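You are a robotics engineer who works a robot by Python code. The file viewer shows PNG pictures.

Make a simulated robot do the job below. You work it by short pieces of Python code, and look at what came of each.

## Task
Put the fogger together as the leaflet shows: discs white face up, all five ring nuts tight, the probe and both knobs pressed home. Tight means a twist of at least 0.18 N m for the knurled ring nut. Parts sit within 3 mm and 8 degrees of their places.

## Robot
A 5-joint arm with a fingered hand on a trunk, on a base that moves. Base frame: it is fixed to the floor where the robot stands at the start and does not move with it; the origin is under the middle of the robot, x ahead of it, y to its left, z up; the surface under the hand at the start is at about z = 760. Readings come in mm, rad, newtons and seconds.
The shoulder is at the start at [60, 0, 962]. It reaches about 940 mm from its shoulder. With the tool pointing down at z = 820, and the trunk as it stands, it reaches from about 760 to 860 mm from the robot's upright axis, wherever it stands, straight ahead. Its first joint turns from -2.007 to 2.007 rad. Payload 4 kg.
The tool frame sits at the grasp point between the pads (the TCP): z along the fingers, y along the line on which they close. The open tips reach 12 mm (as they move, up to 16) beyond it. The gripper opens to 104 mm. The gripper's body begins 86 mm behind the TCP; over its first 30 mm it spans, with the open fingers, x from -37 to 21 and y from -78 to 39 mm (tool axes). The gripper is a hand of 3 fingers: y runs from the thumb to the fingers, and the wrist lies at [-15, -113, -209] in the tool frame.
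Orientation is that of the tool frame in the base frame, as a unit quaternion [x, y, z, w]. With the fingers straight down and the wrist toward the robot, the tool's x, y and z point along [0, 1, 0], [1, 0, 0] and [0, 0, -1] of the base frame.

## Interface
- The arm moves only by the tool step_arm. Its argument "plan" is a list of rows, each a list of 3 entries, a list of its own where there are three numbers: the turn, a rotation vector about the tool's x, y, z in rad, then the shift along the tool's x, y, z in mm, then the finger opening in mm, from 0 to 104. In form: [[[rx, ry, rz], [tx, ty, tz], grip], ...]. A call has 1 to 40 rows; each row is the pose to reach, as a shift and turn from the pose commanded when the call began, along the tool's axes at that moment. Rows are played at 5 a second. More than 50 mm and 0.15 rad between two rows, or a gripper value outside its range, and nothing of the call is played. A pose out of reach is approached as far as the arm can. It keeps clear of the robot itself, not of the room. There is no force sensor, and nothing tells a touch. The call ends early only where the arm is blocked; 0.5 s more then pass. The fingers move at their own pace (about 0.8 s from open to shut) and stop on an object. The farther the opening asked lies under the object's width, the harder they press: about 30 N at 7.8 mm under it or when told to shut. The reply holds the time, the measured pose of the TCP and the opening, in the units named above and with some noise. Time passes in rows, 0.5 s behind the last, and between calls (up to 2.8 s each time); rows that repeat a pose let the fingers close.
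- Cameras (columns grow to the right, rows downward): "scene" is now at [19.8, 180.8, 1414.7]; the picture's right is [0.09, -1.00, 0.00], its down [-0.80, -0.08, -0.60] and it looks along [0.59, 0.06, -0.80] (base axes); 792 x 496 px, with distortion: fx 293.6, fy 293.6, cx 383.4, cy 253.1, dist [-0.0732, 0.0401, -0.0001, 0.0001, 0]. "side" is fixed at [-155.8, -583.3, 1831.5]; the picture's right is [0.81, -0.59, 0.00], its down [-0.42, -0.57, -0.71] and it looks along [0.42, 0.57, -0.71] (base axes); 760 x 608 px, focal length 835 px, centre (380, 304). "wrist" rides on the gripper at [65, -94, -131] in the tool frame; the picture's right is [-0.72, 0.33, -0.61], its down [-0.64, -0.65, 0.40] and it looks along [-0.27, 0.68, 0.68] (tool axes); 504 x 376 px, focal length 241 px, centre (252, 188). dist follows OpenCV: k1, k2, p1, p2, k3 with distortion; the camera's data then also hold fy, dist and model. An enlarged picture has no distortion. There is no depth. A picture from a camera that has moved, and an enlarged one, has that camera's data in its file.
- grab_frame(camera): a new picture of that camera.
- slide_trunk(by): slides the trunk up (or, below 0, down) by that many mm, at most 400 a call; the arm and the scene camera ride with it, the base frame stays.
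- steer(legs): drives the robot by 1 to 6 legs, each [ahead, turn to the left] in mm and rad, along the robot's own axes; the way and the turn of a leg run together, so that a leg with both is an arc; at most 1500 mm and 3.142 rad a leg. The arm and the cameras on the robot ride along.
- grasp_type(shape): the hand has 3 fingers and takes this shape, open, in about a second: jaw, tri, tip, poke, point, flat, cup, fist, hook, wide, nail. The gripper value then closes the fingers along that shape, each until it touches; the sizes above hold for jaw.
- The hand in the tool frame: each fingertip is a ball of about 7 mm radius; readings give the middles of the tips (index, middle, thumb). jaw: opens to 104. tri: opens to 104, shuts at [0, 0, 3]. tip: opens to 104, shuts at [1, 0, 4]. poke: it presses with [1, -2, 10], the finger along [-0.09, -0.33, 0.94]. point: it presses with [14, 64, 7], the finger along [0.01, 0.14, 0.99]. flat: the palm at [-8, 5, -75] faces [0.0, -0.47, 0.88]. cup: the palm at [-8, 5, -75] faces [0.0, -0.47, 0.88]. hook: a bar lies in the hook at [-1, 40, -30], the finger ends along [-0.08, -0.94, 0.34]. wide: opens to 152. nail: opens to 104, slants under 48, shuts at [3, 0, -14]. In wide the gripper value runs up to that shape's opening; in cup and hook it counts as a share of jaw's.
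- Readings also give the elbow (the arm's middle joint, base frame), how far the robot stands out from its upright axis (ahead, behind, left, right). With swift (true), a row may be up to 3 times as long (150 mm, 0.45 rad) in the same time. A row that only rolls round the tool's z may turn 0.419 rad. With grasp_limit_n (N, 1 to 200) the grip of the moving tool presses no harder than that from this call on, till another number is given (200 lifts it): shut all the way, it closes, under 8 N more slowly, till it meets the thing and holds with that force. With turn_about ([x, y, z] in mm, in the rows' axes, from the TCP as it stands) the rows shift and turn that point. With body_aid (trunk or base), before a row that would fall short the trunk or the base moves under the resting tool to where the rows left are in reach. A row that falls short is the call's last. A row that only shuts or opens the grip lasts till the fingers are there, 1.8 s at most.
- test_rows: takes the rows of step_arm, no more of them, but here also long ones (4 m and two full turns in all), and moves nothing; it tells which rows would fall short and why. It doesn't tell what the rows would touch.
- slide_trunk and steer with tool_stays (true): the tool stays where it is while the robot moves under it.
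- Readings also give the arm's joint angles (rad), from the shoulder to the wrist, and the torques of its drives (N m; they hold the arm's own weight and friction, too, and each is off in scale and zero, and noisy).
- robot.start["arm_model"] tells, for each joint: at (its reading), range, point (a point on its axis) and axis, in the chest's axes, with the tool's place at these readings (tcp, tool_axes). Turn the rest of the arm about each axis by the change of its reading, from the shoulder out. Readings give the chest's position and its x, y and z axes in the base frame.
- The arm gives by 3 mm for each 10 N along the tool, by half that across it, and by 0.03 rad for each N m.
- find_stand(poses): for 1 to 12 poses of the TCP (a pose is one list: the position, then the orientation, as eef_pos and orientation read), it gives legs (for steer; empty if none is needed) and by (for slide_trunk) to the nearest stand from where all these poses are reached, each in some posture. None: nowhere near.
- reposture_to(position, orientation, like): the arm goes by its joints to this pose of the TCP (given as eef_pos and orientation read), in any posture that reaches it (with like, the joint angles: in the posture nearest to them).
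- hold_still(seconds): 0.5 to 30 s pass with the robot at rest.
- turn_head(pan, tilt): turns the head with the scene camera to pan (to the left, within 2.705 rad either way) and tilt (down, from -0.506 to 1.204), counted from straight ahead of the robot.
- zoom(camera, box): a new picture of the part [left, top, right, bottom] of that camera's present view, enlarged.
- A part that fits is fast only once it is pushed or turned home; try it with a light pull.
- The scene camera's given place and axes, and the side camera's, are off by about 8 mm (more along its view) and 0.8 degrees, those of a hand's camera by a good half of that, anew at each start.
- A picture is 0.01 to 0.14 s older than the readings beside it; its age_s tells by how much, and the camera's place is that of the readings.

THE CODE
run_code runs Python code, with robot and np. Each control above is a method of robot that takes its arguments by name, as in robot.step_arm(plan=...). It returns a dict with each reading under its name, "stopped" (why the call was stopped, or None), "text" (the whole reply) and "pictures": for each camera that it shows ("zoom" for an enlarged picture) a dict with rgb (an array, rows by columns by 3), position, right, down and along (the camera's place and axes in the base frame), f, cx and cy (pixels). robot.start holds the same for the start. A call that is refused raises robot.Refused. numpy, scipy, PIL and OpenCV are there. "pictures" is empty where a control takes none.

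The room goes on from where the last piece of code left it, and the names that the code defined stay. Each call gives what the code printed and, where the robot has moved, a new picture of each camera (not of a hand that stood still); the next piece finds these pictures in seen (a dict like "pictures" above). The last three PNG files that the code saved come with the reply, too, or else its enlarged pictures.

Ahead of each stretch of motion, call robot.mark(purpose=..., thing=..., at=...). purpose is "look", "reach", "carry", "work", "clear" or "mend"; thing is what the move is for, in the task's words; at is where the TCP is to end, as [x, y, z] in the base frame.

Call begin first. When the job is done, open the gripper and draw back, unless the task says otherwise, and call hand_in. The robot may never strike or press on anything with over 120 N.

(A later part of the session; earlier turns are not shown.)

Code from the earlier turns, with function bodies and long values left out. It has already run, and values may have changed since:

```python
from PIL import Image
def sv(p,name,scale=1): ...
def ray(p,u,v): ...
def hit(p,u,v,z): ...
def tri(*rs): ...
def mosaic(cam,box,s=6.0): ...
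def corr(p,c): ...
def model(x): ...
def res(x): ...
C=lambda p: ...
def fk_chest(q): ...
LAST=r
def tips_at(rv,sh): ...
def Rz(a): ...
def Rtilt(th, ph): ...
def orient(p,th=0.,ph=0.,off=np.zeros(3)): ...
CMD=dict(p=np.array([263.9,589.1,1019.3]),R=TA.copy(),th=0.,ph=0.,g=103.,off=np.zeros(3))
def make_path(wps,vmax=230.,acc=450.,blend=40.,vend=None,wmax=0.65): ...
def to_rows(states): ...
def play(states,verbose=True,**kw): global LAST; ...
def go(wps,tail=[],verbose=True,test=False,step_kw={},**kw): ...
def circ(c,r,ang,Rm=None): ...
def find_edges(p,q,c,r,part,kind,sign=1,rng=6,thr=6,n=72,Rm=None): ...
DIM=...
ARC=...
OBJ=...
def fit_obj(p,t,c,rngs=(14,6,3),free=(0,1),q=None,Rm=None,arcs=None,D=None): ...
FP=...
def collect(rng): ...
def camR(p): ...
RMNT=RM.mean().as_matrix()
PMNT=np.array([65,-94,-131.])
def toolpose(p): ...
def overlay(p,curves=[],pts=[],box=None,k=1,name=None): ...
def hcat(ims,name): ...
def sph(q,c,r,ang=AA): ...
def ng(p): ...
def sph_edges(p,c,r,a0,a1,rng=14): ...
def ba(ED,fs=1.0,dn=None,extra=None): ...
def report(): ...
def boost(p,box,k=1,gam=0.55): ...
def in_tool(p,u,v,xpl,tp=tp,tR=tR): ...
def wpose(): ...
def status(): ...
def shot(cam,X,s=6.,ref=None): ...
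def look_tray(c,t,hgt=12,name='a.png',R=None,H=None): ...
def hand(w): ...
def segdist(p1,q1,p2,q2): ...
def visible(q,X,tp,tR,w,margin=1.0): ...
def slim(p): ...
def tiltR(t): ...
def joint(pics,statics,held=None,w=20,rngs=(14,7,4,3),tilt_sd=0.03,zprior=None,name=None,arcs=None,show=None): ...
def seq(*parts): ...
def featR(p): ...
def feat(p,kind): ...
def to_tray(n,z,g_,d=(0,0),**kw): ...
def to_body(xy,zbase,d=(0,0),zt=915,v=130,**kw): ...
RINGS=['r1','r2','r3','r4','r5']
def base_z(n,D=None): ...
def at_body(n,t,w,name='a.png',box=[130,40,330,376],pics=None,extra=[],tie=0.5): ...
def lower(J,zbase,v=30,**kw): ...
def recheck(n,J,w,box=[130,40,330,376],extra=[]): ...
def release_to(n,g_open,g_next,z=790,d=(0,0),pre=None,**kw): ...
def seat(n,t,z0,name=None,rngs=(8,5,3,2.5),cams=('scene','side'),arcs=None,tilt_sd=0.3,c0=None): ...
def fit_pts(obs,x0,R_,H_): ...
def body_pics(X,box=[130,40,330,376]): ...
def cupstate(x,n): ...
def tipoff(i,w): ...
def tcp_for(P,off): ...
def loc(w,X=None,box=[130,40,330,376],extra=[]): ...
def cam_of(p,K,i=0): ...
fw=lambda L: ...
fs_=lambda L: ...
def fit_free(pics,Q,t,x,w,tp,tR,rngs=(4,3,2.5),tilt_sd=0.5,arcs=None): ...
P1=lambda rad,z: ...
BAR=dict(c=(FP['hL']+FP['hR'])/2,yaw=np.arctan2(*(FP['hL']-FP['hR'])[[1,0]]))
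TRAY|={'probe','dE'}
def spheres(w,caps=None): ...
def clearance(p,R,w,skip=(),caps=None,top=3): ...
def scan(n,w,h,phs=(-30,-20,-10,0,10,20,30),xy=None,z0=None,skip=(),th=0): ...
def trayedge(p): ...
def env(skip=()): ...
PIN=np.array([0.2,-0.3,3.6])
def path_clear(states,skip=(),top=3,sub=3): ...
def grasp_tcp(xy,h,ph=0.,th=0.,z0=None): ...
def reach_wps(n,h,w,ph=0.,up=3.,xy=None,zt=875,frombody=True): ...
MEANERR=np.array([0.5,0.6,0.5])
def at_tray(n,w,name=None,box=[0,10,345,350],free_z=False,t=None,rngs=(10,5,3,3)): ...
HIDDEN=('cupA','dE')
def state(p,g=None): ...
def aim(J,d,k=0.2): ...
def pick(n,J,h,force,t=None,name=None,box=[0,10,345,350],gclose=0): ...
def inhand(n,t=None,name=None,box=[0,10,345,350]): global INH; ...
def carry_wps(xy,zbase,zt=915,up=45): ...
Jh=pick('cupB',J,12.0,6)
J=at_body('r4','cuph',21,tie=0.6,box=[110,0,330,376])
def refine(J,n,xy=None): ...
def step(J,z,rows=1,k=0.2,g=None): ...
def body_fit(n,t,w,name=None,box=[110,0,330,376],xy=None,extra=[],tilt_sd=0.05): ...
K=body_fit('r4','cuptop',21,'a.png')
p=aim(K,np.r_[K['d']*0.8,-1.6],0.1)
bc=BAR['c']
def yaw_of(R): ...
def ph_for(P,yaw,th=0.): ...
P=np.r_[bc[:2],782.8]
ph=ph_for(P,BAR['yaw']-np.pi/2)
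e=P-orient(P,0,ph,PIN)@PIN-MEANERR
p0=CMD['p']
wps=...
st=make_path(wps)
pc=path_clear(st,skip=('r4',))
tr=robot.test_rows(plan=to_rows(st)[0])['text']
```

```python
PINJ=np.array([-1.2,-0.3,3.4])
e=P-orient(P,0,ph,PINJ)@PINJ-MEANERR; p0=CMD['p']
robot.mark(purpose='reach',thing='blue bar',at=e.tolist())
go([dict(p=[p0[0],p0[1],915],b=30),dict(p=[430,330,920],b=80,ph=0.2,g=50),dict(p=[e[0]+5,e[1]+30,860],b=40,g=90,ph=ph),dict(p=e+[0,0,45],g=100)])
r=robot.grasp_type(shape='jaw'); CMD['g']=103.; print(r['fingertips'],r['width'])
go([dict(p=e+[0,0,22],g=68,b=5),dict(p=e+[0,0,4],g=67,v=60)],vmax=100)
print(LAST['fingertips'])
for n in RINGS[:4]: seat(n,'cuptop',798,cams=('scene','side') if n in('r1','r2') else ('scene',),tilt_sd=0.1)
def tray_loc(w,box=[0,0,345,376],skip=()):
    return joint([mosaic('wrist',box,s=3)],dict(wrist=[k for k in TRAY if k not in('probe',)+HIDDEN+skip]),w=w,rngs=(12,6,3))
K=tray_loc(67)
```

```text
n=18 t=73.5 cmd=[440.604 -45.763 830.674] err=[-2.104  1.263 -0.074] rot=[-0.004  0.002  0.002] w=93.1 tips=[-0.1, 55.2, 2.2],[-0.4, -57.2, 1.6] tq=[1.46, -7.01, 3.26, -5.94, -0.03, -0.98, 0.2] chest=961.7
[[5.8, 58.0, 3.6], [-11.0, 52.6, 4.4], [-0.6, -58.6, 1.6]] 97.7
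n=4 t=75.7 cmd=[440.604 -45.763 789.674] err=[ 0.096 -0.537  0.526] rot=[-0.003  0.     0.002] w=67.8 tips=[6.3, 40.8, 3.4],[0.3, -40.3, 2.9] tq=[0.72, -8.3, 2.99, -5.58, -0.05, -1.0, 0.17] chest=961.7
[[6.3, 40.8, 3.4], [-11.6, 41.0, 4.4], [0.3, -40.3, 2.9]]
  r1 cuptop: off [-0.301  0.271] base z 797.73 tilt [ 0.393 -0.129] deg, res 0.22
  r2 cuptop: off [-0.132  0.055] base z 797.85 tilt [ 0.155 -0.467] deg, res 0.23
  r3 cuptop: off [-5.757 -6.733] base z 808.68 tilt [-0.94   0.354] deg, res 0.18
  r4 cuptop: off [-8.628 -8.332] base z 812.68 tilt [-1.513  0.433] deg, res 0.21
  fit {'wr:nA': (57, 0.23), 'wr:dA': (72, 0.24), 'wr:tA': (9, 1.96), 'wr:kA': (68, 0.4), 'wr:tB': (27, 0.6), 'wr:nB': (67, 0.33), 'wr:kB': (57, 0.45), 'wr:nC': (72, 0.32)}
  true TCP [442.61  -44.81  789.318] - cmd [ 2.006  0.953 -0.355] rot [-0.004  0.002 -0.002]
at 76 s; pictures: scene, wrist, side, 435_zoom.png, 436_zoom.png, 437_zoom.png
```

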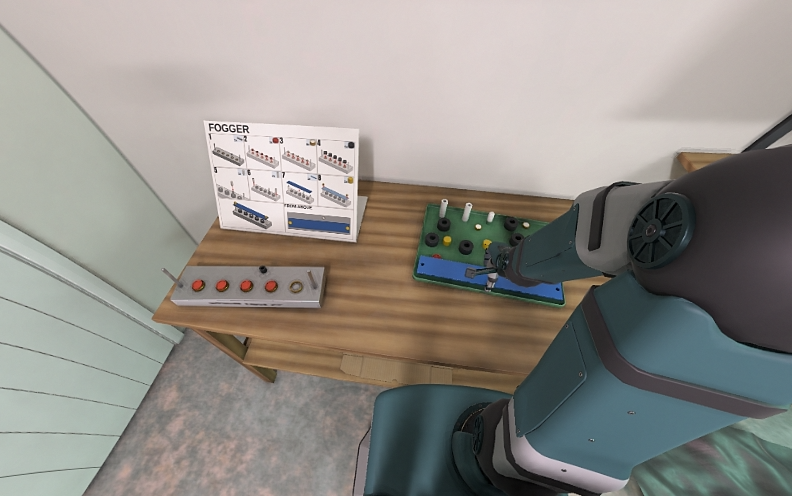

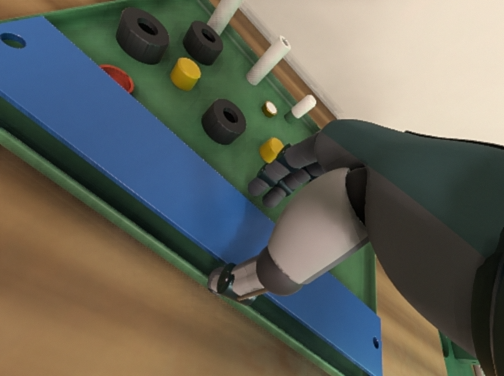

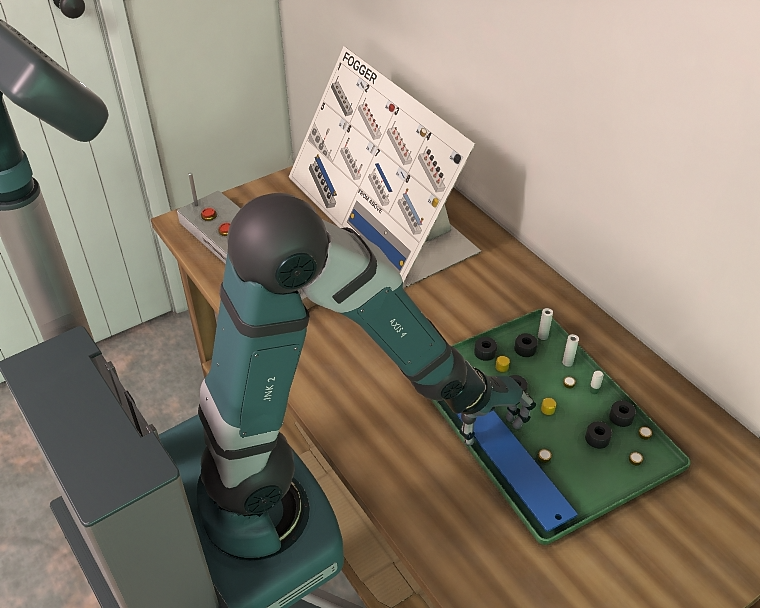

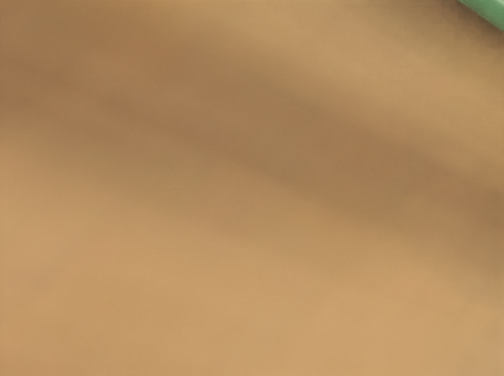

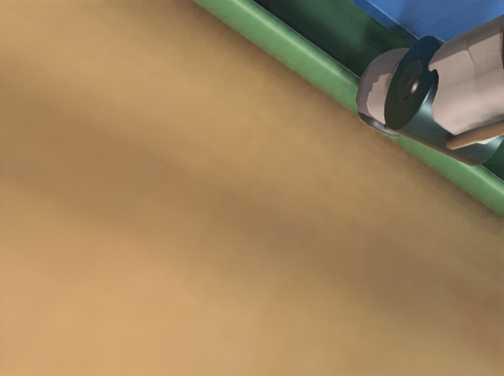

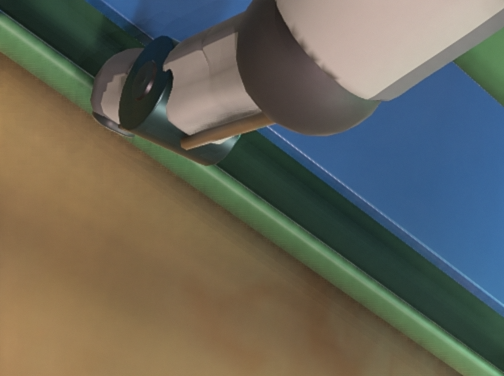

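```python
def blank(): Image.new('RGB',(8,8)).save('a.png')
tgt=np.r_[bc[:2],782.7]-K['tR']@PINJ; p=aim(K,tgt-K['tp'])
play(np.array([state(p),state(p,0)]),grasp_limit_n=16); print(LAST['fingertips'])
assert 47<LAST['width']<57
Kb=tray_loc(52)
robot.mark(purpose='carry',thing='blue bar',at=[432,-125,787])
go([dict(p=p+[0,0,8],v=40,b=3),dict(p=p+[0,0,55],v=100)])
SC4=mosaic('scene',[405,225,575,310]); Image.fromarray((255*(SC4['rgb']/255.)**0.7).astype(np.uint8)).save('a.png')
ST4=mosaic('side',[405,320,610,550],s=3.2); sv(ST4,'b.png')
```

```text
n=2 t=77.3 cmd=[439.383 -46.052 786.263] err=[ 0.517 -0.448 -0.263] rot=[-0.003 -0.003  0.   ] w=47.9 tips=[6.5, 27.1, 4.5],[-0.2, -36.4, 2.6] tq=[0.88, -8.11, 2.94, -5.56, 0.08, -1.18, 0.13] chest=961.7
[[6.5, 27.1, 4.5], [-10.5, 27.9, 4.3], [-0.2, -36.4, 2.6]]
  fit {'wr:nA': (56, 0.2), 'wr:dA': (72, 0.24), 'wr:tA': (5, 1.47), 'wr:kA': (60, 0.35), 'wr:tB': (26, 0.51), 'wr:nB': (67, 0.34), 'wr:kB': (67, 0.42), 'wr:nC': (72, 0.31)}
  true TCP [441.391 -46.111 786.685] - cmd [ 2.007 -0.059  0.422] rot [-0.003  0.    -0.002]
n=5 t=78.7 cmd=[439.383 -46.052 841.263] err=[-0.083 -0.548  0.537] rot=[-0.003 -0.003 -0.002] w=46.3 tips=[6.8, 26.2, 3.7],[-0.2, -36.4, 2.6] tq=[0.49, -6.95, 2.72, -5.73, 0.06, -0.97, 0.29] chest=961.7
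at 79 s; pictures: scene, wrist, side, a.png, b.png
```

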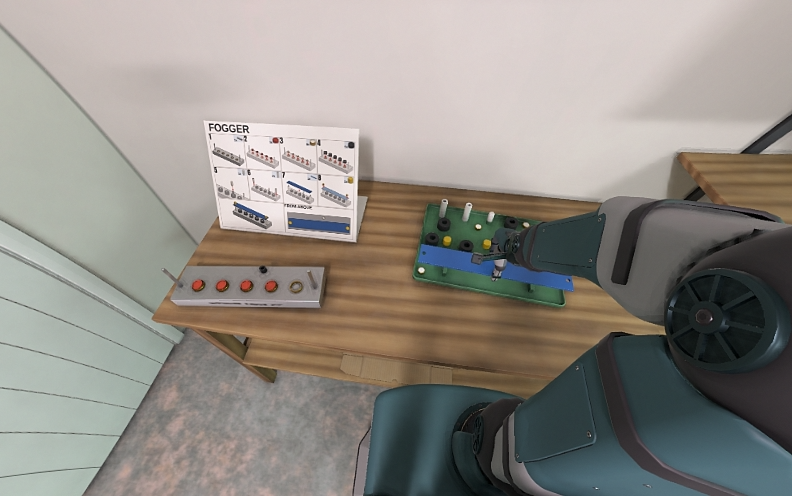

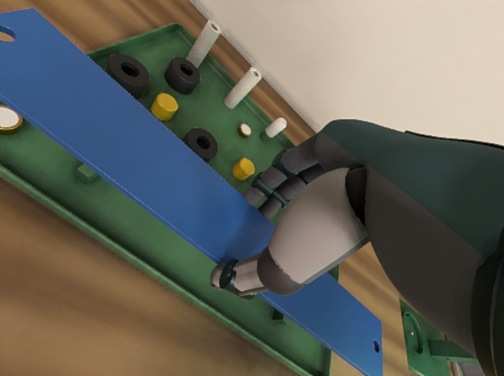

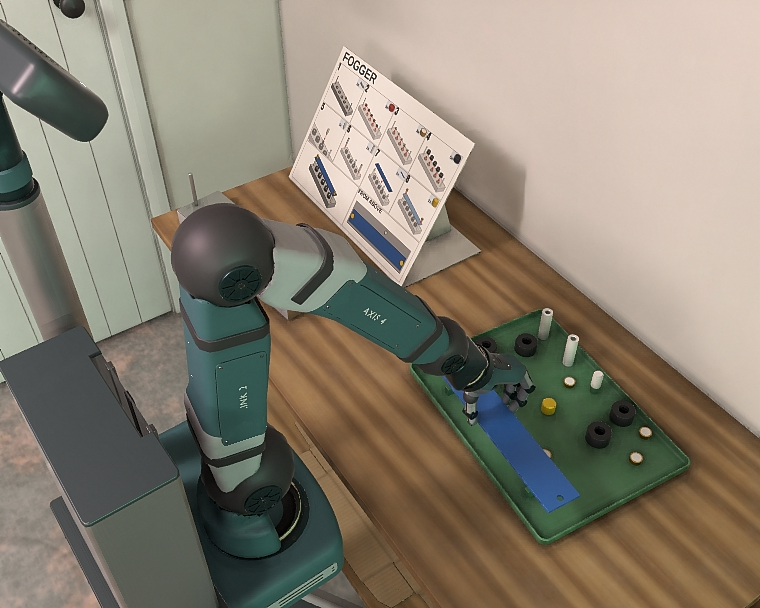

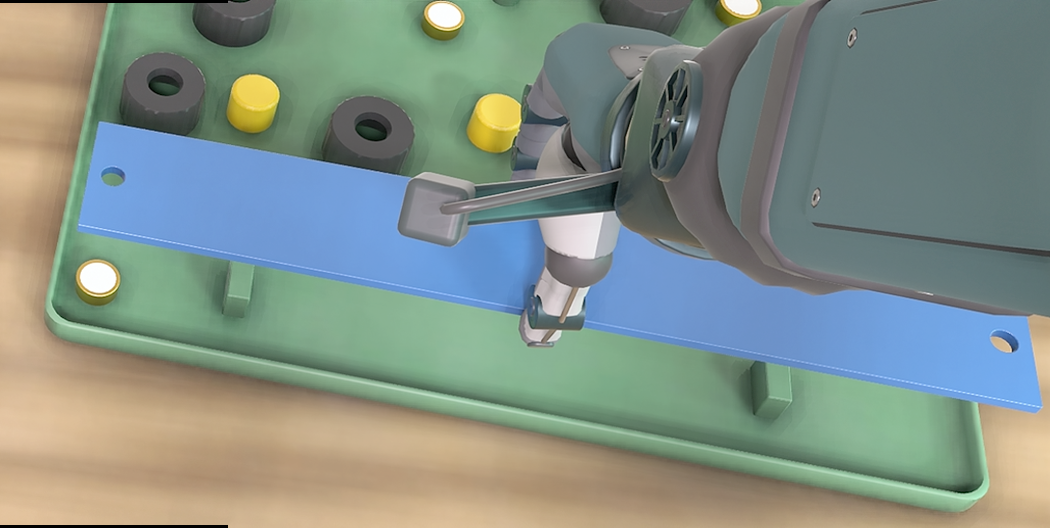

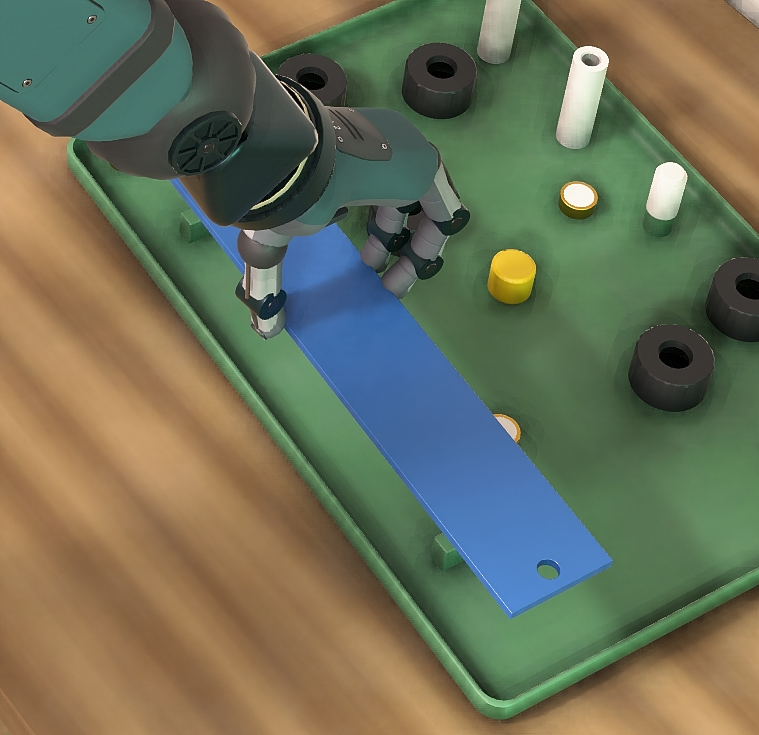

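```python
b0=FP['hL']*.5+FP['hR']*.5; bu=np.array([np.cos(np.radians(82.6)),np.sin(np.radians(82.6))]); bv=np.array([bu[1],-bu[0]])
st_=lambda P: np.round([(P[:2]-b0[:2])@bu,(P[:2]-b0[:2])@bv],1)
for uv in [(224,296),(244,298),(770,389),(791,392)]: print('scene',st_(hit(C(SC4),*uv,780.5)))
for uv in [(224,316),(243,318),(754,415),(773,419)]: print('foot',st_(hit(C(SC4),*uv,764.4)))
cE,ed,rms=fit_obj(SC4,'disc',np.r_[OBJ['dE']['xy'],DIM['floor']]); print('dE',cE,rms); OBJ['dE']['xy']=cE[:2]
Kl=tray_loc(50,skip=('nA','nC'))
hr=tri(ray(C(SC4),1004,341),ray(C(ST4),548,570)); print('hole R',hr)
hl=hit(C(SC4),113,177,Kl['tp'][2]-1.5); print('hole L',hl)
cR=tri(ray(C(SC4),1042,405),ray(C(ST4),511,612)); print('corner',cR)
bcn=(hr[0]+hl)/2; byaw=np.arctan2(*(hl-hr[0])[[1,0]]); print(bcn,np.degrees(byaw),np.linalg.norm(hl-hr[0]),'in tool',Kl['tR'].T@(bcn-Kl['tp']),np.degrees(byaw-yaw_of(Kl['tR'])))
BINH=Kl['tR'].T@(np.r_[bcn[:2],hr[0][2]]-Kl['tp']); BDY=byaw-yaw_of(Kl['tR'])
for sh,fw_ in [(62,8),(64,10),(66,12)]:
    c_=np.r_[b0[:2]-bu*sh-bv*fw_,784.9]; R=orient(c_,0,CMD['ph'],BINH); BAR=dict(c=c_,yaw=yaw_of(R)+BDY); print(sh,fw_,np.degrees(BAR['yaw']))
    scan('cupA',33,12,phs=(-20,-10,0,10)); scan('dB',28,10.5,phs=(-20,-10,0,10,20))
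    e=c_-R@BINH; print(robot.test_rows(plan=to_rows([state(e)])[0])['text'][:150].split('\n')[0])
blank()
```

```text
scene [116.  -12.9]
scene [107.7 -12. ]
scene [-105.8   -8.5]
scene [-114.   -8.]
foot [113.7 -12.3]
foot [105.6 -11.5]
foot [-105.3  -11.8]
foot [-112.8  -12. ]
dE [452.215 123.246 764.392] 0.15419408630989823
  fit {'wr:dA': (72, 0.22), 'wr:tA': (12, 0.13), 'wr:kA': (72, 0.45), 'wr:tB': (66, 0.23), 'wr:nB': (65, 0.23), 'wr:kB': (72, 0.25)}
  true TCP [440.383 -45.264 840.074] - cmd [ 0.999  0.788 -1.188] rot [-0.006 -0.    -0.002]
hole R (array([ 412.822, -213.315,  836.629]), [np.float64(0.32612038060924636), np.float64(0.32612038060938114)])
hole L [457.678 123.327 838.574]
corner (array([ 385.265, -219.056,  837.306]), [np.float64(0.3759074461863128), np.float64(0.3759074461865324)])
[435.25  -44.994 837.602] 82.4102601156572 339.62234781286793 in tool [-0.328 -5.141  2.449] 89.66845449978477
62 8 72.97095871406786
cupA w33: -20:5.3 bar#7 | -10:3.4 bar#7 | 0:1.8 bar#6 | 10:-2.7 bar#6 | 
dB w28: -20:-3.4 bar#7 | -10:-1.7 bar#7 | 0:-1.8 bar#6 | 10:-1.8 bar#6 | 20:-3.5 bar#7 | 
every row is in reach
64 10 72.61603612008845
cupA w33: -20:7.2 bar#7 | -10:5.0 bar#7 | 0:3.1 bar#7 | 10:-0.5 bar#6 | 
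dB w28: -20:-2.8 bar#7 | -10:-1.1 bar#7 | 0:-0.4 bar#6 | 10:-1.1 bar#7 | 20:-2.8 bar#7 | 
every row is in reach
66 12 72.25807384735012
cupA w33: -20:9.1 bar#7 | -10:6.8 bar#7 | 0:4.4 bar#7 | 10:1.7 bar#6 | 
dB w28: -20:-1.9 bar#7 | -10:-0.2 bar#7 | 0:0.9 bar#8 | 10:-0.2 bar#7 | 20:-1.9 bar#7 | 
every row is in reach
at 79 s; pictures: scene, wrist, side, a.png
```

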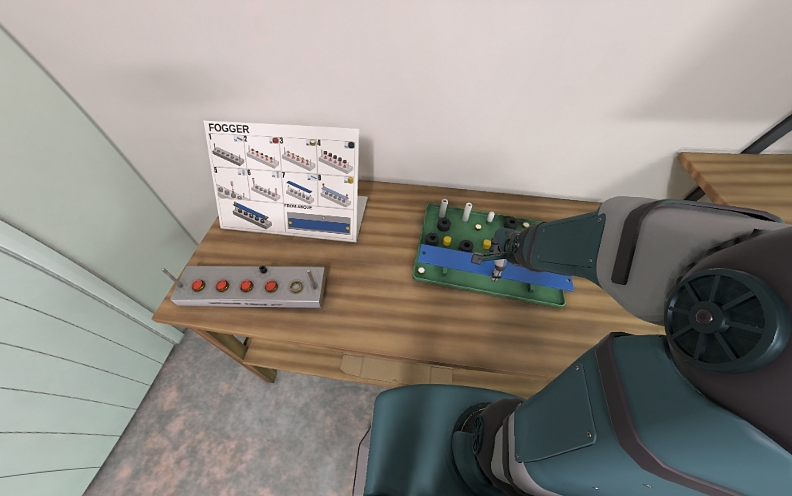

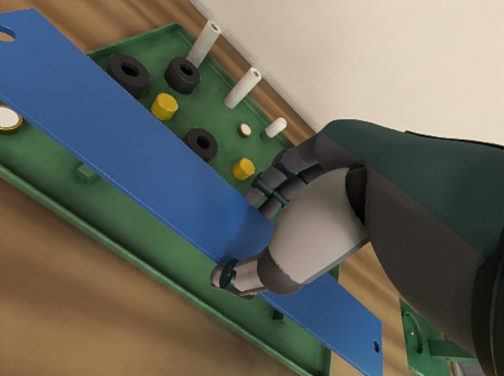

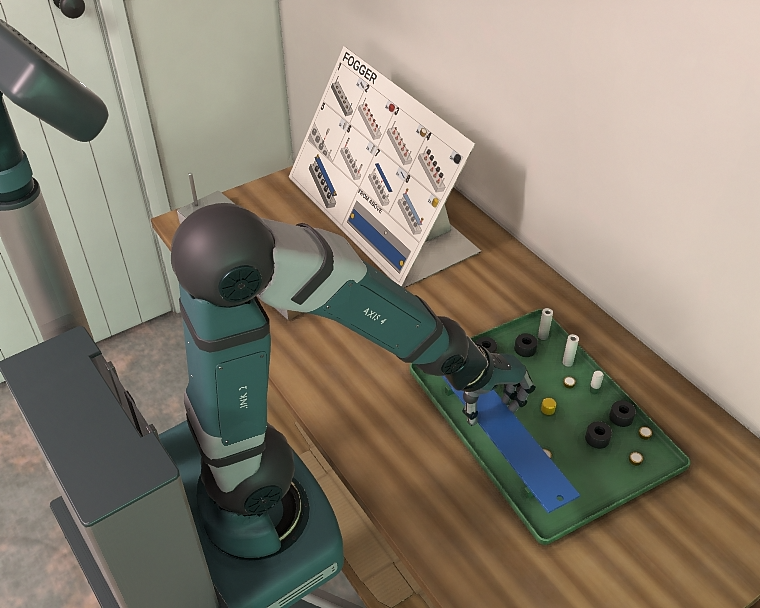

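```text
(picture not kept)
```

```python
c_=np.r_[b0[:2]-bu*64-bv*4,784.7]; R=orient(c_,0,CMD['ph'],BINH); BAR=dict(c=c_,yaw=yaw_of(R)+BDY); e=c_-R@BINH; print(e)
robot.mark(purpose='carry',thing='blue bar',at=e.tolist())
go([dict(p=e-MEANERR+[0,0,25],b=20),dict(p=e-MEANERR+[0,0,4],v=50)],vmax=120)
K=tray_loc(50,skip=('nC',)); print('bar at',st_(K['tp']+K['tR']@BINH),(K['tp']+K['tR']@BINH)[2])
p=aim(K,e-[0,0,0.7]-K['tp']); go([dict(p=p)],vmax=25)
K=tray_loc(50,skip=('nC',)); print('bar at',st_(K['tp']+K['tR']@BINH),(K['tp']+K['tR']@BINH)[2])
SC4=mosaic('scene',[405,235,590,315],s=4); sv(SC4,'a.png')
```

```text
[ 433.473 -110.47   788.114]
n=6 t=80.4 cmd=[ 432.973 -111.07   791.614] err=[-0.473  1.47   0.586] rot=[-0.     0.001  0.   ] w=46.3 tips=[6.8, 26.2, 3.7],[-0.2, -36.4, 2.6] tq=[1.01, -8.67, 2.97, -5.4, 0.04, -1.06, 0.09] chest=961.7
  fit {'wr:dC': (72, 0.66), 'wr:dA': (72, 0.32), 'wr:nE': (62, 0.97), 'wr:kA': (42, 0.33), 'wr:nD': (47, 0.76), 'wr:tB': (33, 0.28), 'wr:nB': (5, 0.19), 'wr:dB': (28, 0.19), 'wr:kB': (72, 0.39)}
  true TCP [ 434.833 -108.925  792.191] - cmd [1.859 2.145 0.577] rot [ 0.001  0.003 -0.001]
bar at [-62.3  -2.9] 788.7790935483956
n=2 t=81.3 cmd=[ 431.886 -112.306  786.852] err=[ 0.414 -0.094  0.048] rot=[ 0.001 -0.    -0.002] w=45.3 tips=[6.8, 26.2, 3.7],[0.9, -36.6, 2.9] tq=[0.61, -8.66, 2.82, -5.11, 0.07, -0.75, 0.21] chest=961.8
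  fit {'wr:dC': (72, 0.68), 'wr:dA': (72, 0.3), 'wr:nE': (58, 0.94), 'wr:kA': (34, 0.24), 'wr:nD': (47, 1.03), 'wr:tB': (35, 0.29), 'wr:dB': (32, 0.17), 'wr:kB': (72, 0.46)}
  true TCP [ 433.691 -111.28   787.374] - cmd [1.805 1.027 0.522] rot [ 0.001  0.001 -0.004]
bar at [-64.8  -3.7] 783.9658444030576
at 81 s; pictures: scene, wrist, side, a.png
```

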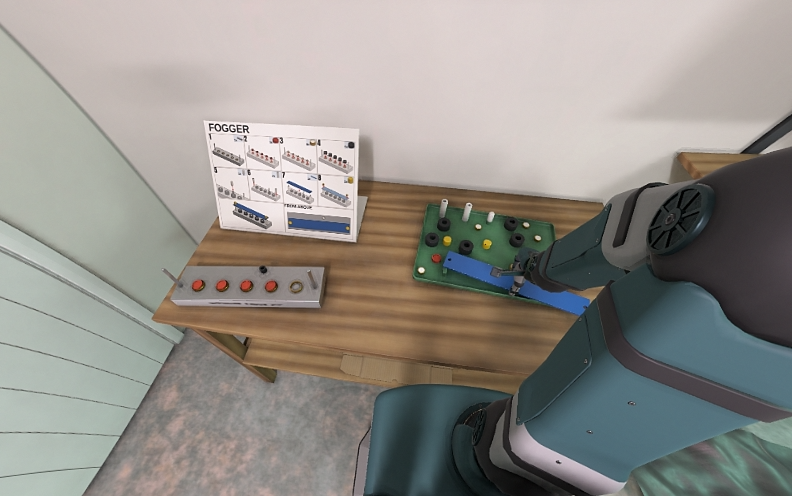

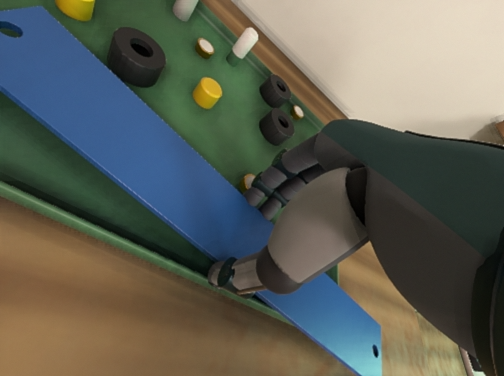

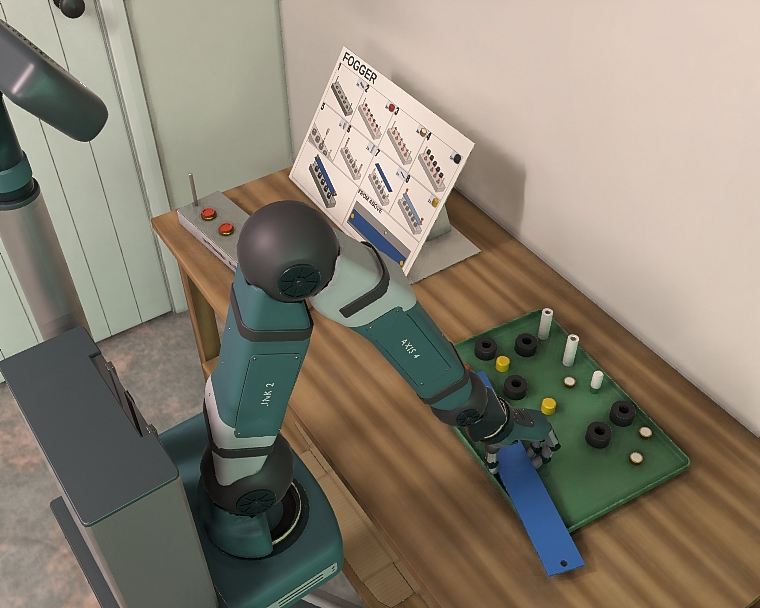

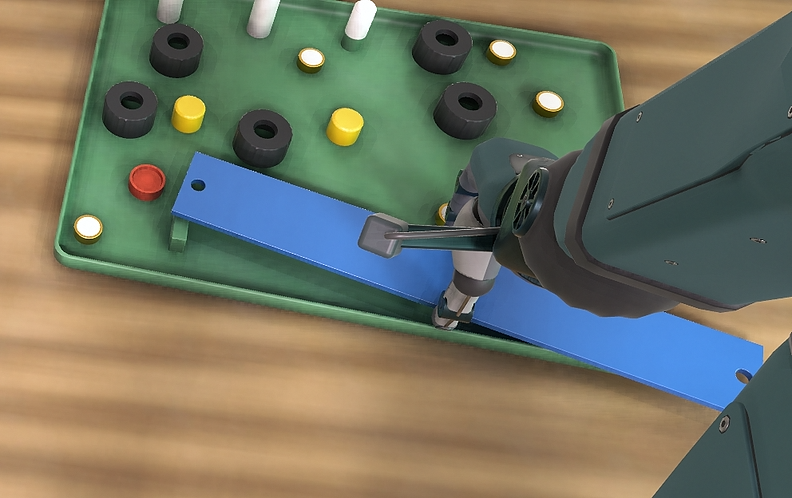

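```python
p0=CMD['p'].copy()
robot.mark(purpose='clear',thing='blue bar',at=(p0+[10,30,50]).tolist())
play(seq([58,68],dict(w=[dict(p=p0+[0,0,25],b=10),dict(p=p0+[15,40,55],g=90)],vmax=150)))
r=robot.grasp_type(shape='tip'); CMD['g']=103.
SC4=mosaic('scene',[405,235,590,315],s=4); ST4=mosaic('side',[520,520,600,590],s=6)
hcat([overlay(SC4),overlay(ST4,k=0.6)],'a.png')
```

```text
n=7 t=83.9 cmd=[446.886 -72.306 841.852] err=[-0.386 -3.094  0.848] rot=[-0.005 -0.004  0.001] w=91.4 tips=[6.0, 52.4, 4.0],[0.5, -52.9, 2.9] tq=[0.42, -7.1, 2.78, -6.08, 0.03, -0.96, 0.25] chest=961.7
at 85 s; pictures: scene, wrist, side, a.png
```

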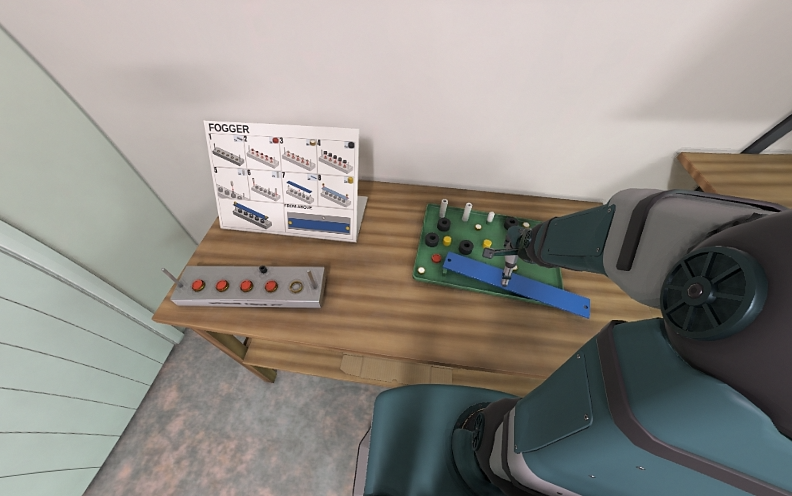

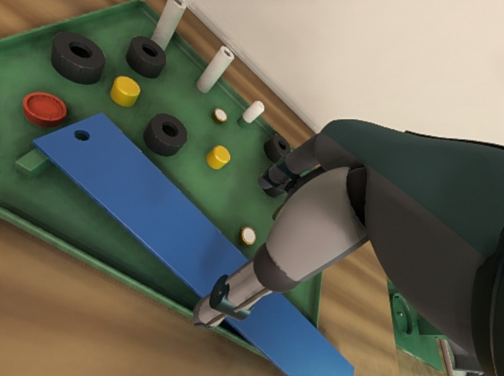

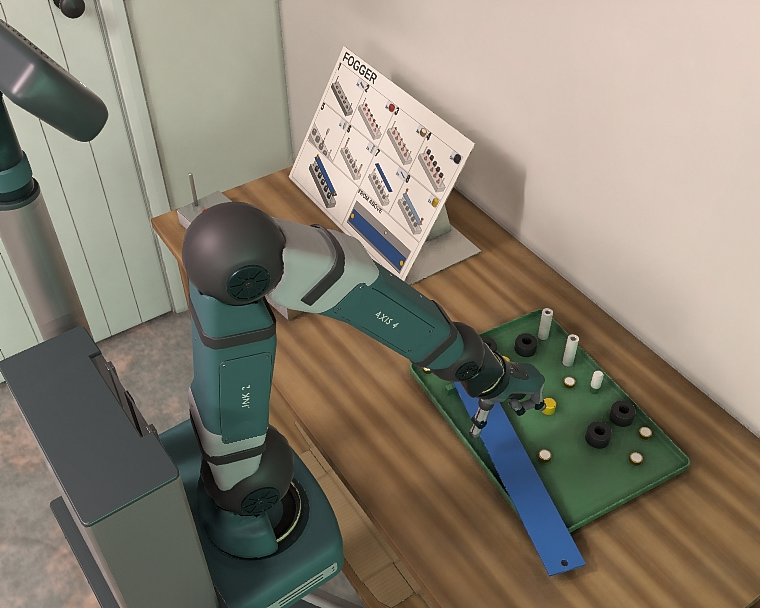

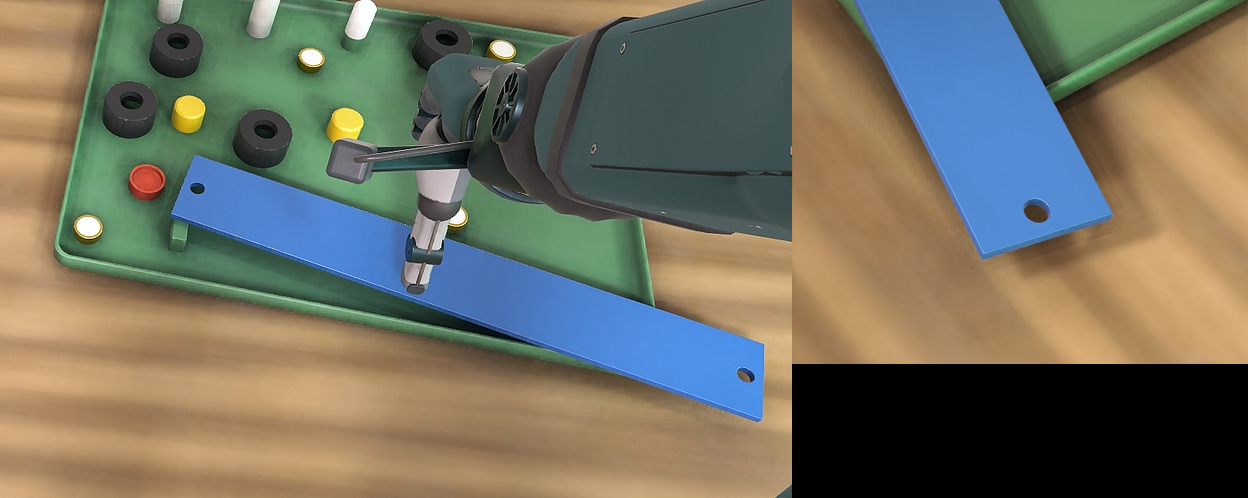

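```python
hl=hit(C(SC4),197,188,784.7); hr=tri(ray(C(SC4),745,375),ray(C(ST4),(1037-792)/.6,209/.6)); print(hl,hr,np.linalg.norm(hl-hr[0]))
hr=hit(C(ST4),(1037-792)/.6,209/.6,784.7); print(hr)
BAR=dict(c=(hl+hr)/2,yaw=np.arctan2(*(hl-hr)[[1,0]])); print(BAR,np.degrees(BAR['yaw']))
HIDDEN=()
scan('cupA',33,12,phs=(-25,-20,-15,-10,0)); scan('r5',33,16,phs=(-25,-20,-15,-10,0)); scan('nC',47,15,skip=('cupA','dA','dB'))
ph=np.radians(-17); wps=reach_wps('cupA',12,33,ph,zt=835,frombody=False)[1:]; st=make_path(wps); pc=path_clear(st,skip=('cupA',)); print(len(st),pc)
blank()
if pc[0][0]>3.5:
    robot.mark(purpose='reach',thing='red cup',at=grasp_tcp(OBJ['cupA']['xy'],12,ph).tolist())
    play(st); J=at_tray('cupA',33,'a.png')
```

```text
[482.391  51.831 784.7  ] (array([ 375.386, -270.256,  784.474]), [np.float64(0.36653149978531374), np.float64(0.3665314997852278)]) 339.3969459359718
[ 375.682 -270.256  784.7  ]
{'c': array([ 429.036, -109.213,  784.7  ]), 'yaw': np.float64(1.2508711926615934)} 71.66964005400497
cupA w33: -25:5.2 bar#14 | -20:6.4 bar#7 | -15:5.2 bar#7 | -10:4.0 bar#7 | 0:2.3 bar#6 | 
r5 w33: -25:6.5 R#11 | -20:8.4 R#10 | -15:8.6 R#10 | -10:9.1 R#10 | 0:10.8 R#10 | 
nC w47: -30:-1.8 bar#6 | -20:-1.5 bar#6 | -10:-1.1 bar#6 | 0:0.3 bar#6 | 10:2.7 bar#6 | 20:3.4 bar#7 | 30:2.1 bar#7 | 
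9 [(6.6, 'bar', 7), (12.7, 'nA', 1), (20.4, 'kA', 2)]
n=9 t=87.1 cmd=[494.636  82.025 778.676] err=[ 0.664 -0.525  1.824] rot=[-0.    -0.002 -0.   ] w=32.4 tips=[0.2, 19.3, 2.9],[0.5, -21.1, 1.9] tq=[0.95, -10.87, 2.3, -4.45, -0.03, -0.87, 0.1] chest=961.7
  fit {'wr:dE': (72, 0.09), 'wr:nA': (63, 0.53), 'wr:tA': (28, 0.27), 'wr:nB': (59, 0.76), 'wr:H': (49, 0.35), 'si:H': (15, 0.7), 'sc:H': (18, 0.09)}
  true TCP [496.71   83.979 778.13 ] - cmd [ 2.075  1.954 -0.546] rot [ 0.002 -0.001 -0.002]
  held [495.948  83.411 764.449] +- [0.165 0.118 0.178] tilt [-0.  0.] +- [0.003 0.003] in tool [-4.694 -0.58  12.873]
at 87 s; pictures: scene, wrist, side, a.png
```

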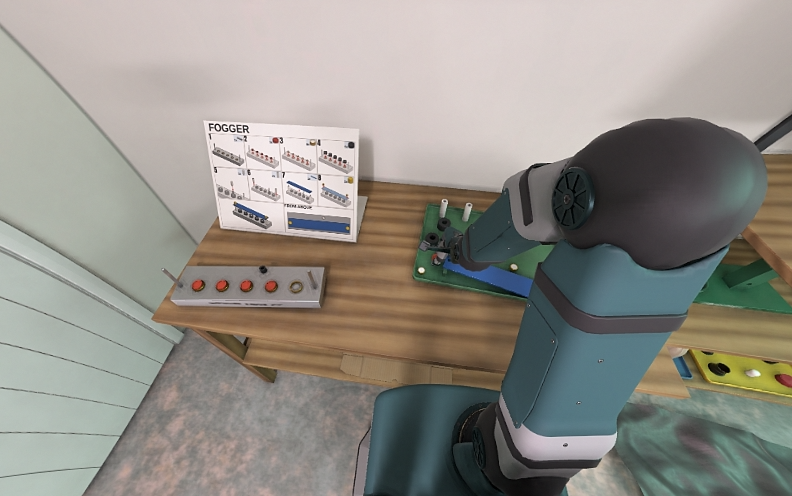

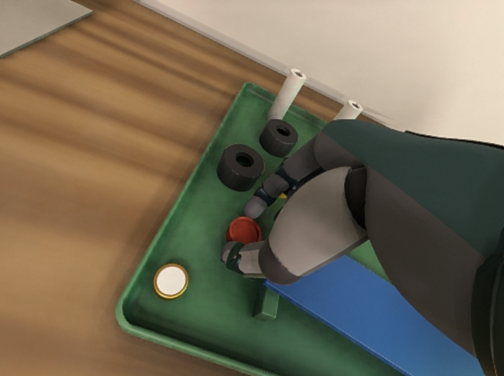

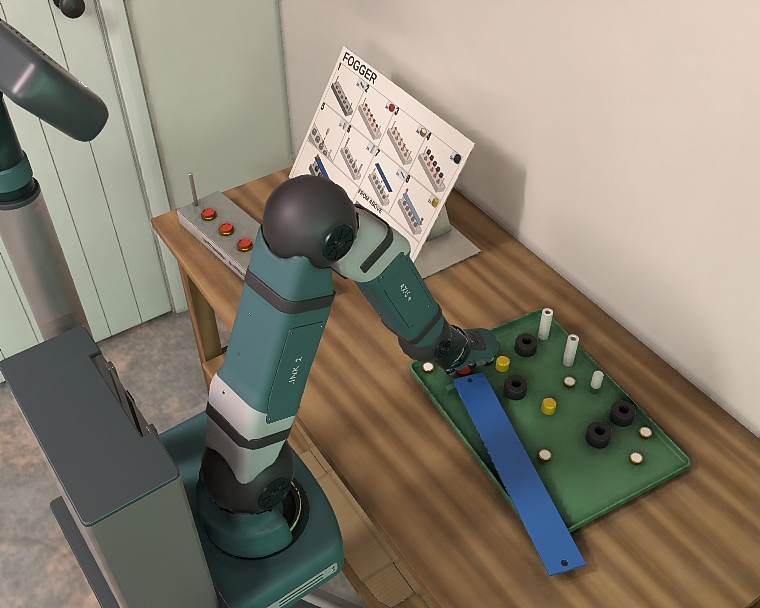

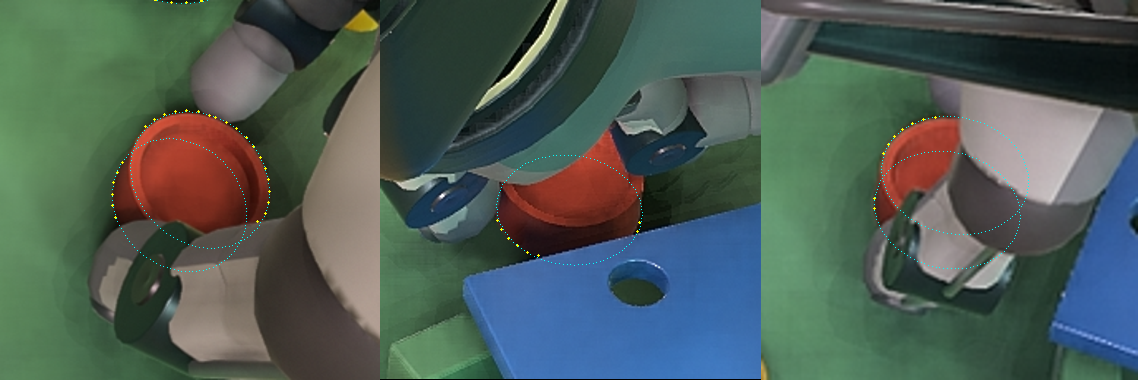

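```python
OBJ['cupA']['xy']=J['c'][:2].copy()
Jh=pick('cupA',J,12.0,6)
assert 15<LAST['width']<27 and abs(Jh['lat'])<1.8 and Jh['h']<12.9
TRAY.discard('cupA')
wps,e=carry_wps(OBJ['r5']['xy'],807.0,up=25); wps[1]['p']=[425,330,925]; WHELD=21; st=make_path(wps); pc=path_clear(st,skip=('r5',)); print(pc); WHELD=0
assert pc[0][0]>4
robot.mark(purpose='carry',thing='red cup',at=[float(e[0]),float(e[1]),813.5])
play(st); OBJ['r5']['t']='ringf'
J=body_fit('r5','cupall',21,'a.png')
```

```text
n=2 t=88.6 cmd=[494.18   80.45  776.514] err=[-0.18   1.35  -0.514] rot=[ 0.004 -0.002 -0.003] w=22.0 tips=[0.8, 15.9, 3.6],[0.1, -19.3, 1.8] tq=[0.56, -10.71, 2.95, -4.83, 0.12, -0.9, 0.12] chest=961.7
  fit {'wr:dE': (72, 0.1), 'wr:nA': (69, 0.36), 'wr:nB': (71, 0.49), 'wr:H': (42, 0.32), 'si:H': (10, 0.4), 'sc:H': (23, 0.11)}
  true TCP [495.753  81.783 776.305] - cmd [ 1.573  1.333 -0.209] rot [ 0.002 -0.003 -0.003]
  held [495.203  83.159 765.078] +- [0.29  0.154 0.398] tilt [-0.013  0.009] +- [0.023 0.026] in tool [-2.101 -0.866 11.093]
  grip: lateral -0.04 h 11.44
[(5.1, 'bar', 7), (8.3, 'R', 10), (16.3, 'nA', 1)]
n=18 t=92.8 cmd=[356.55  423.907 817.723] err=[ 0.15   0.693 -0.423] rot=[-0.001  0.002 -0.001] w=21.2 tips=[1.3, 16.0, 3.4],[1.2, -18.8, 2.7] tq=[0.95, -13.28, 2.96, -5.9, 0.02, -0.97, 0.21] chest=961.7
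  fit {'wr:r2': (19, 0.24), 'wr:r3': (34, 0.14), 'wr:r4': (35, 0.12), 'wr:r5': (15, 0.1)}
  true TCP [357.609 424.613 817.522] - cmd [ 1.059  0.706 -0.201] rot [-0.004 -0.    -0.003]
  fit {'wr:r2': (19, 0.23), 'wr:r3': (34, 0.14), 'wr:r4': (35, 0.12), 'wr:r5': (15, 0.13), 'wr:H': (85, 0.25), 'sc:r3': (35, 0.06), 'sc:r5': (8, 0.17), 'sc:H': (18, 0.21)}
  true TCP [357.628 424.654 817.488] - cmd [ 1.078  0.748 -0.235] rot [-0.004 -0.001 -0.003]
  held [355.91  425.727 806.08 ] +- [0.466 0.296 0.704] tilt [-0.017  0.011] +- [0.02  0.014] in tool [-1.608 -0.983 11.432]
  base at [355.9   425.723 806.097] => shift [-0.223 -0.595] slip [ 0.5   -0.128  0.323] tilt [-0.973  0.626]
at 93 s; pictures: scene, wrist, side, a.png
```

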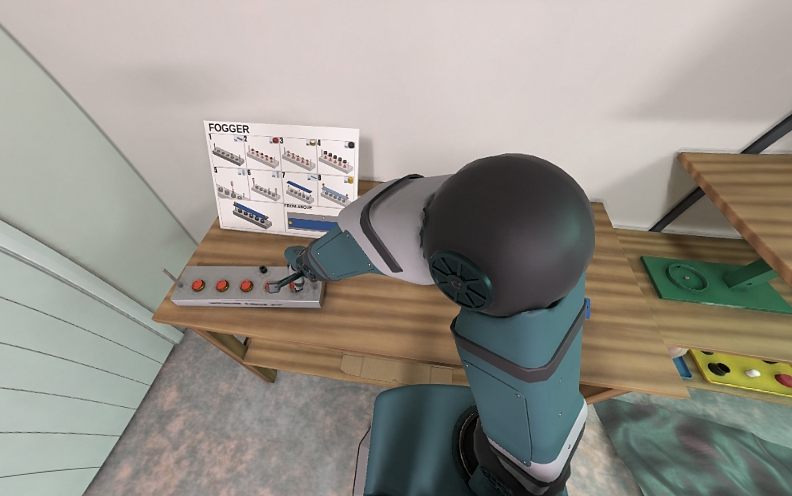

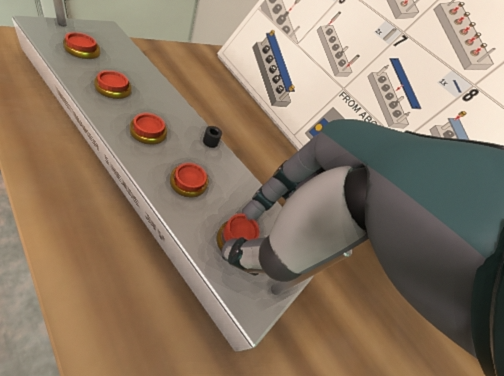

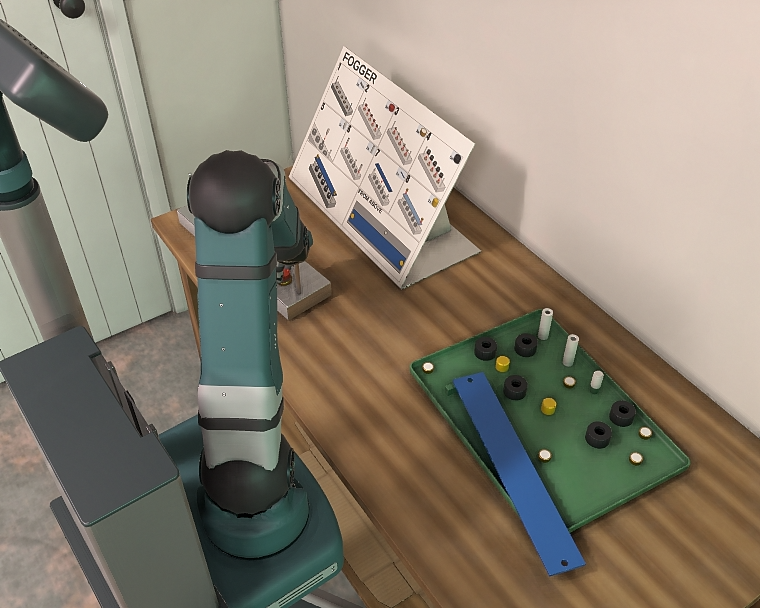

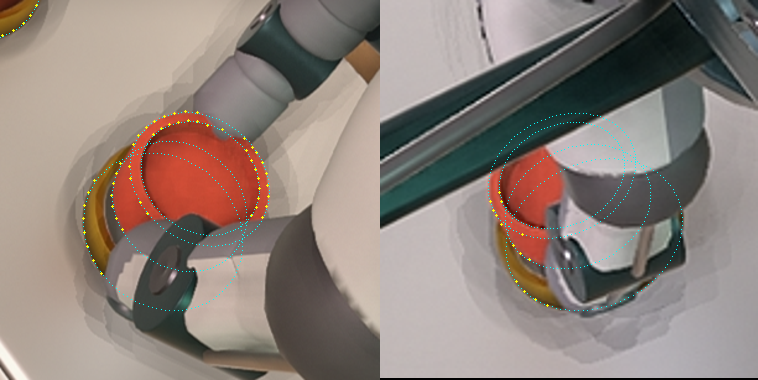

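```python
def let_go(K,dz,g1,g2,thing,k=0.8):
    p=aim(K,np.r_[K['d']*k,dz],0.1)
    play(np.array([state(p)]),verbose=False)
    robot.mark(purpose='clear',thing=thing,at=(p+[0,0,30]).tolist())
    play(seq([g1,g2]),verbose=False)
step(J,801.6)
K=body_fit('r5','cuptop',21,'a.png')
assert K['z']<802.8 and np.linalg.norm(K['d'])<1.1 and np.linalg.norm(K['tilt'])<0.07
let_go(K,min(0,800.9-K['z']),23,32,'red cup')
scan('dD',30,10.5,phs=(-10,0,10))
wps=reach_wps('dD',10.5,30,0.,up=3.5); st=make_path(wps); pc=path_clear(st,skip=('dD','r5')); print(len(st),pc)
assert pc[0][0]>4
robot.mark(purpose='reach',thing='disc',at=grasp_tcp(OBJ['dD']['xy'],10.5).tolist())
play(st); J=at_tray('dD',30,'a.png')
for n in RINGS[2:]: seat(n,'cuptop',798,tilt_sd=0.2)
```

```text
n=1 t=93.4 cmd=[356.442 423.342 813.079] err=[-0.642 -0.342 -0.179] rot=[-0.001  0.    -0.001] w=21.2 tips=[1.3, 16.0, 3.4],[1.2, -18.8, 2.7] tq=[0.52, -13.02, 2.79, -5.53, -0.05, -0.96, 0.15] chest=961.7
  fit {'wr:r2': (19, 0.22), 'wr:r3': (34, 0.18), 'wr:r4': (35, 0.19), 'wr:r5': (15, 0.05)}
  true TCP [357.616 423.855 813.918] - cmd [1.173 0.513 0.839] rot [-0.003 -0.001 -0.002]
  fit {'wr:r2': (19, 0.19), 'wr:r3': (34, 0.14), 'wr:r4': (35, 0.17), 'wr:r5': (14, 0.04), 'wr:H': (71, 0.2), 'sc:r3': (35, 0.07), 'sc:r5': (9, 0.19), 'sc:H': (10, 0.51)}
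  true TCP [357.655 423.894 813.844] - cmd [1.213 0.552 0.765] rot [-0.004 -0.001 -0.002]
  held [355.427 424.831 803.069] +- [0.694 0.316 0.929] tilt [-0.012  0.017] +- [0.023 0.016] in tool [-1.278 -1.485 10.867]
  base at [355.757 424.944 802.539] => shift [-0.08   0.184] slip [ 0.601 -0.28   0.262] tilt [-0.674  0.996]
dD w30: -10:18.1 nD#7 | 0:21.7 nD#7 | 10:14.9 dC#1 | 
24 [(8.3, 'R', 10), (23.6, 'nD', 7), (24.8, 'dC', 1)]
n=24 t=100.3 cmd=[ 593.262 -207.96   777.892] err=[-0.362  0.46  -1.292] rot=[-0.001 -0.003 -0.002] w=31.0 tips=[-0.1, 22.0, 4.6],[0.1, -23.2, 2.8] tq=[0.58, -16.26, 3.05, -5.66, 0.07, -0.94, 0.14] chest=961.7
  fit {'wr:dC': (72, 0.17), 'wr:nE': (46, 0.76), 'wr:nD': (52, 1.08), 'wr:H': (72, 0.1), 'si:H': (72, 0.1), 'sc:H': (15, 0.04)}
  true TCP [ 594.54  -207.269  777.428] - cmd [ 1.278  0.69  -0.464] rot [ 0.003 -0.    -0.006]
  held [ 593.566 -207.161  764.476] +- [0.109 0.094 0.133] tilt [-0. -0.] +- [0.003 0.003] in tool [-0.269 -0.901 12.956]
  r3 cuptop: off [0.143 0.013] base z 798.19 tilt [ 0.418 -0.172] deg, res 0.18
  r4 cuptop: off [-0.259 -0.425] base z 798.07 tilt [ 0.369 -0.356] deg, res 0.20
  r5 cuptop: off [-0.095 -0.553] base z 798.21 tilt [ 0.353 -0.262] deg, res 0.25
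at 100 s; pictures: scene, wrist, side, a.png
```

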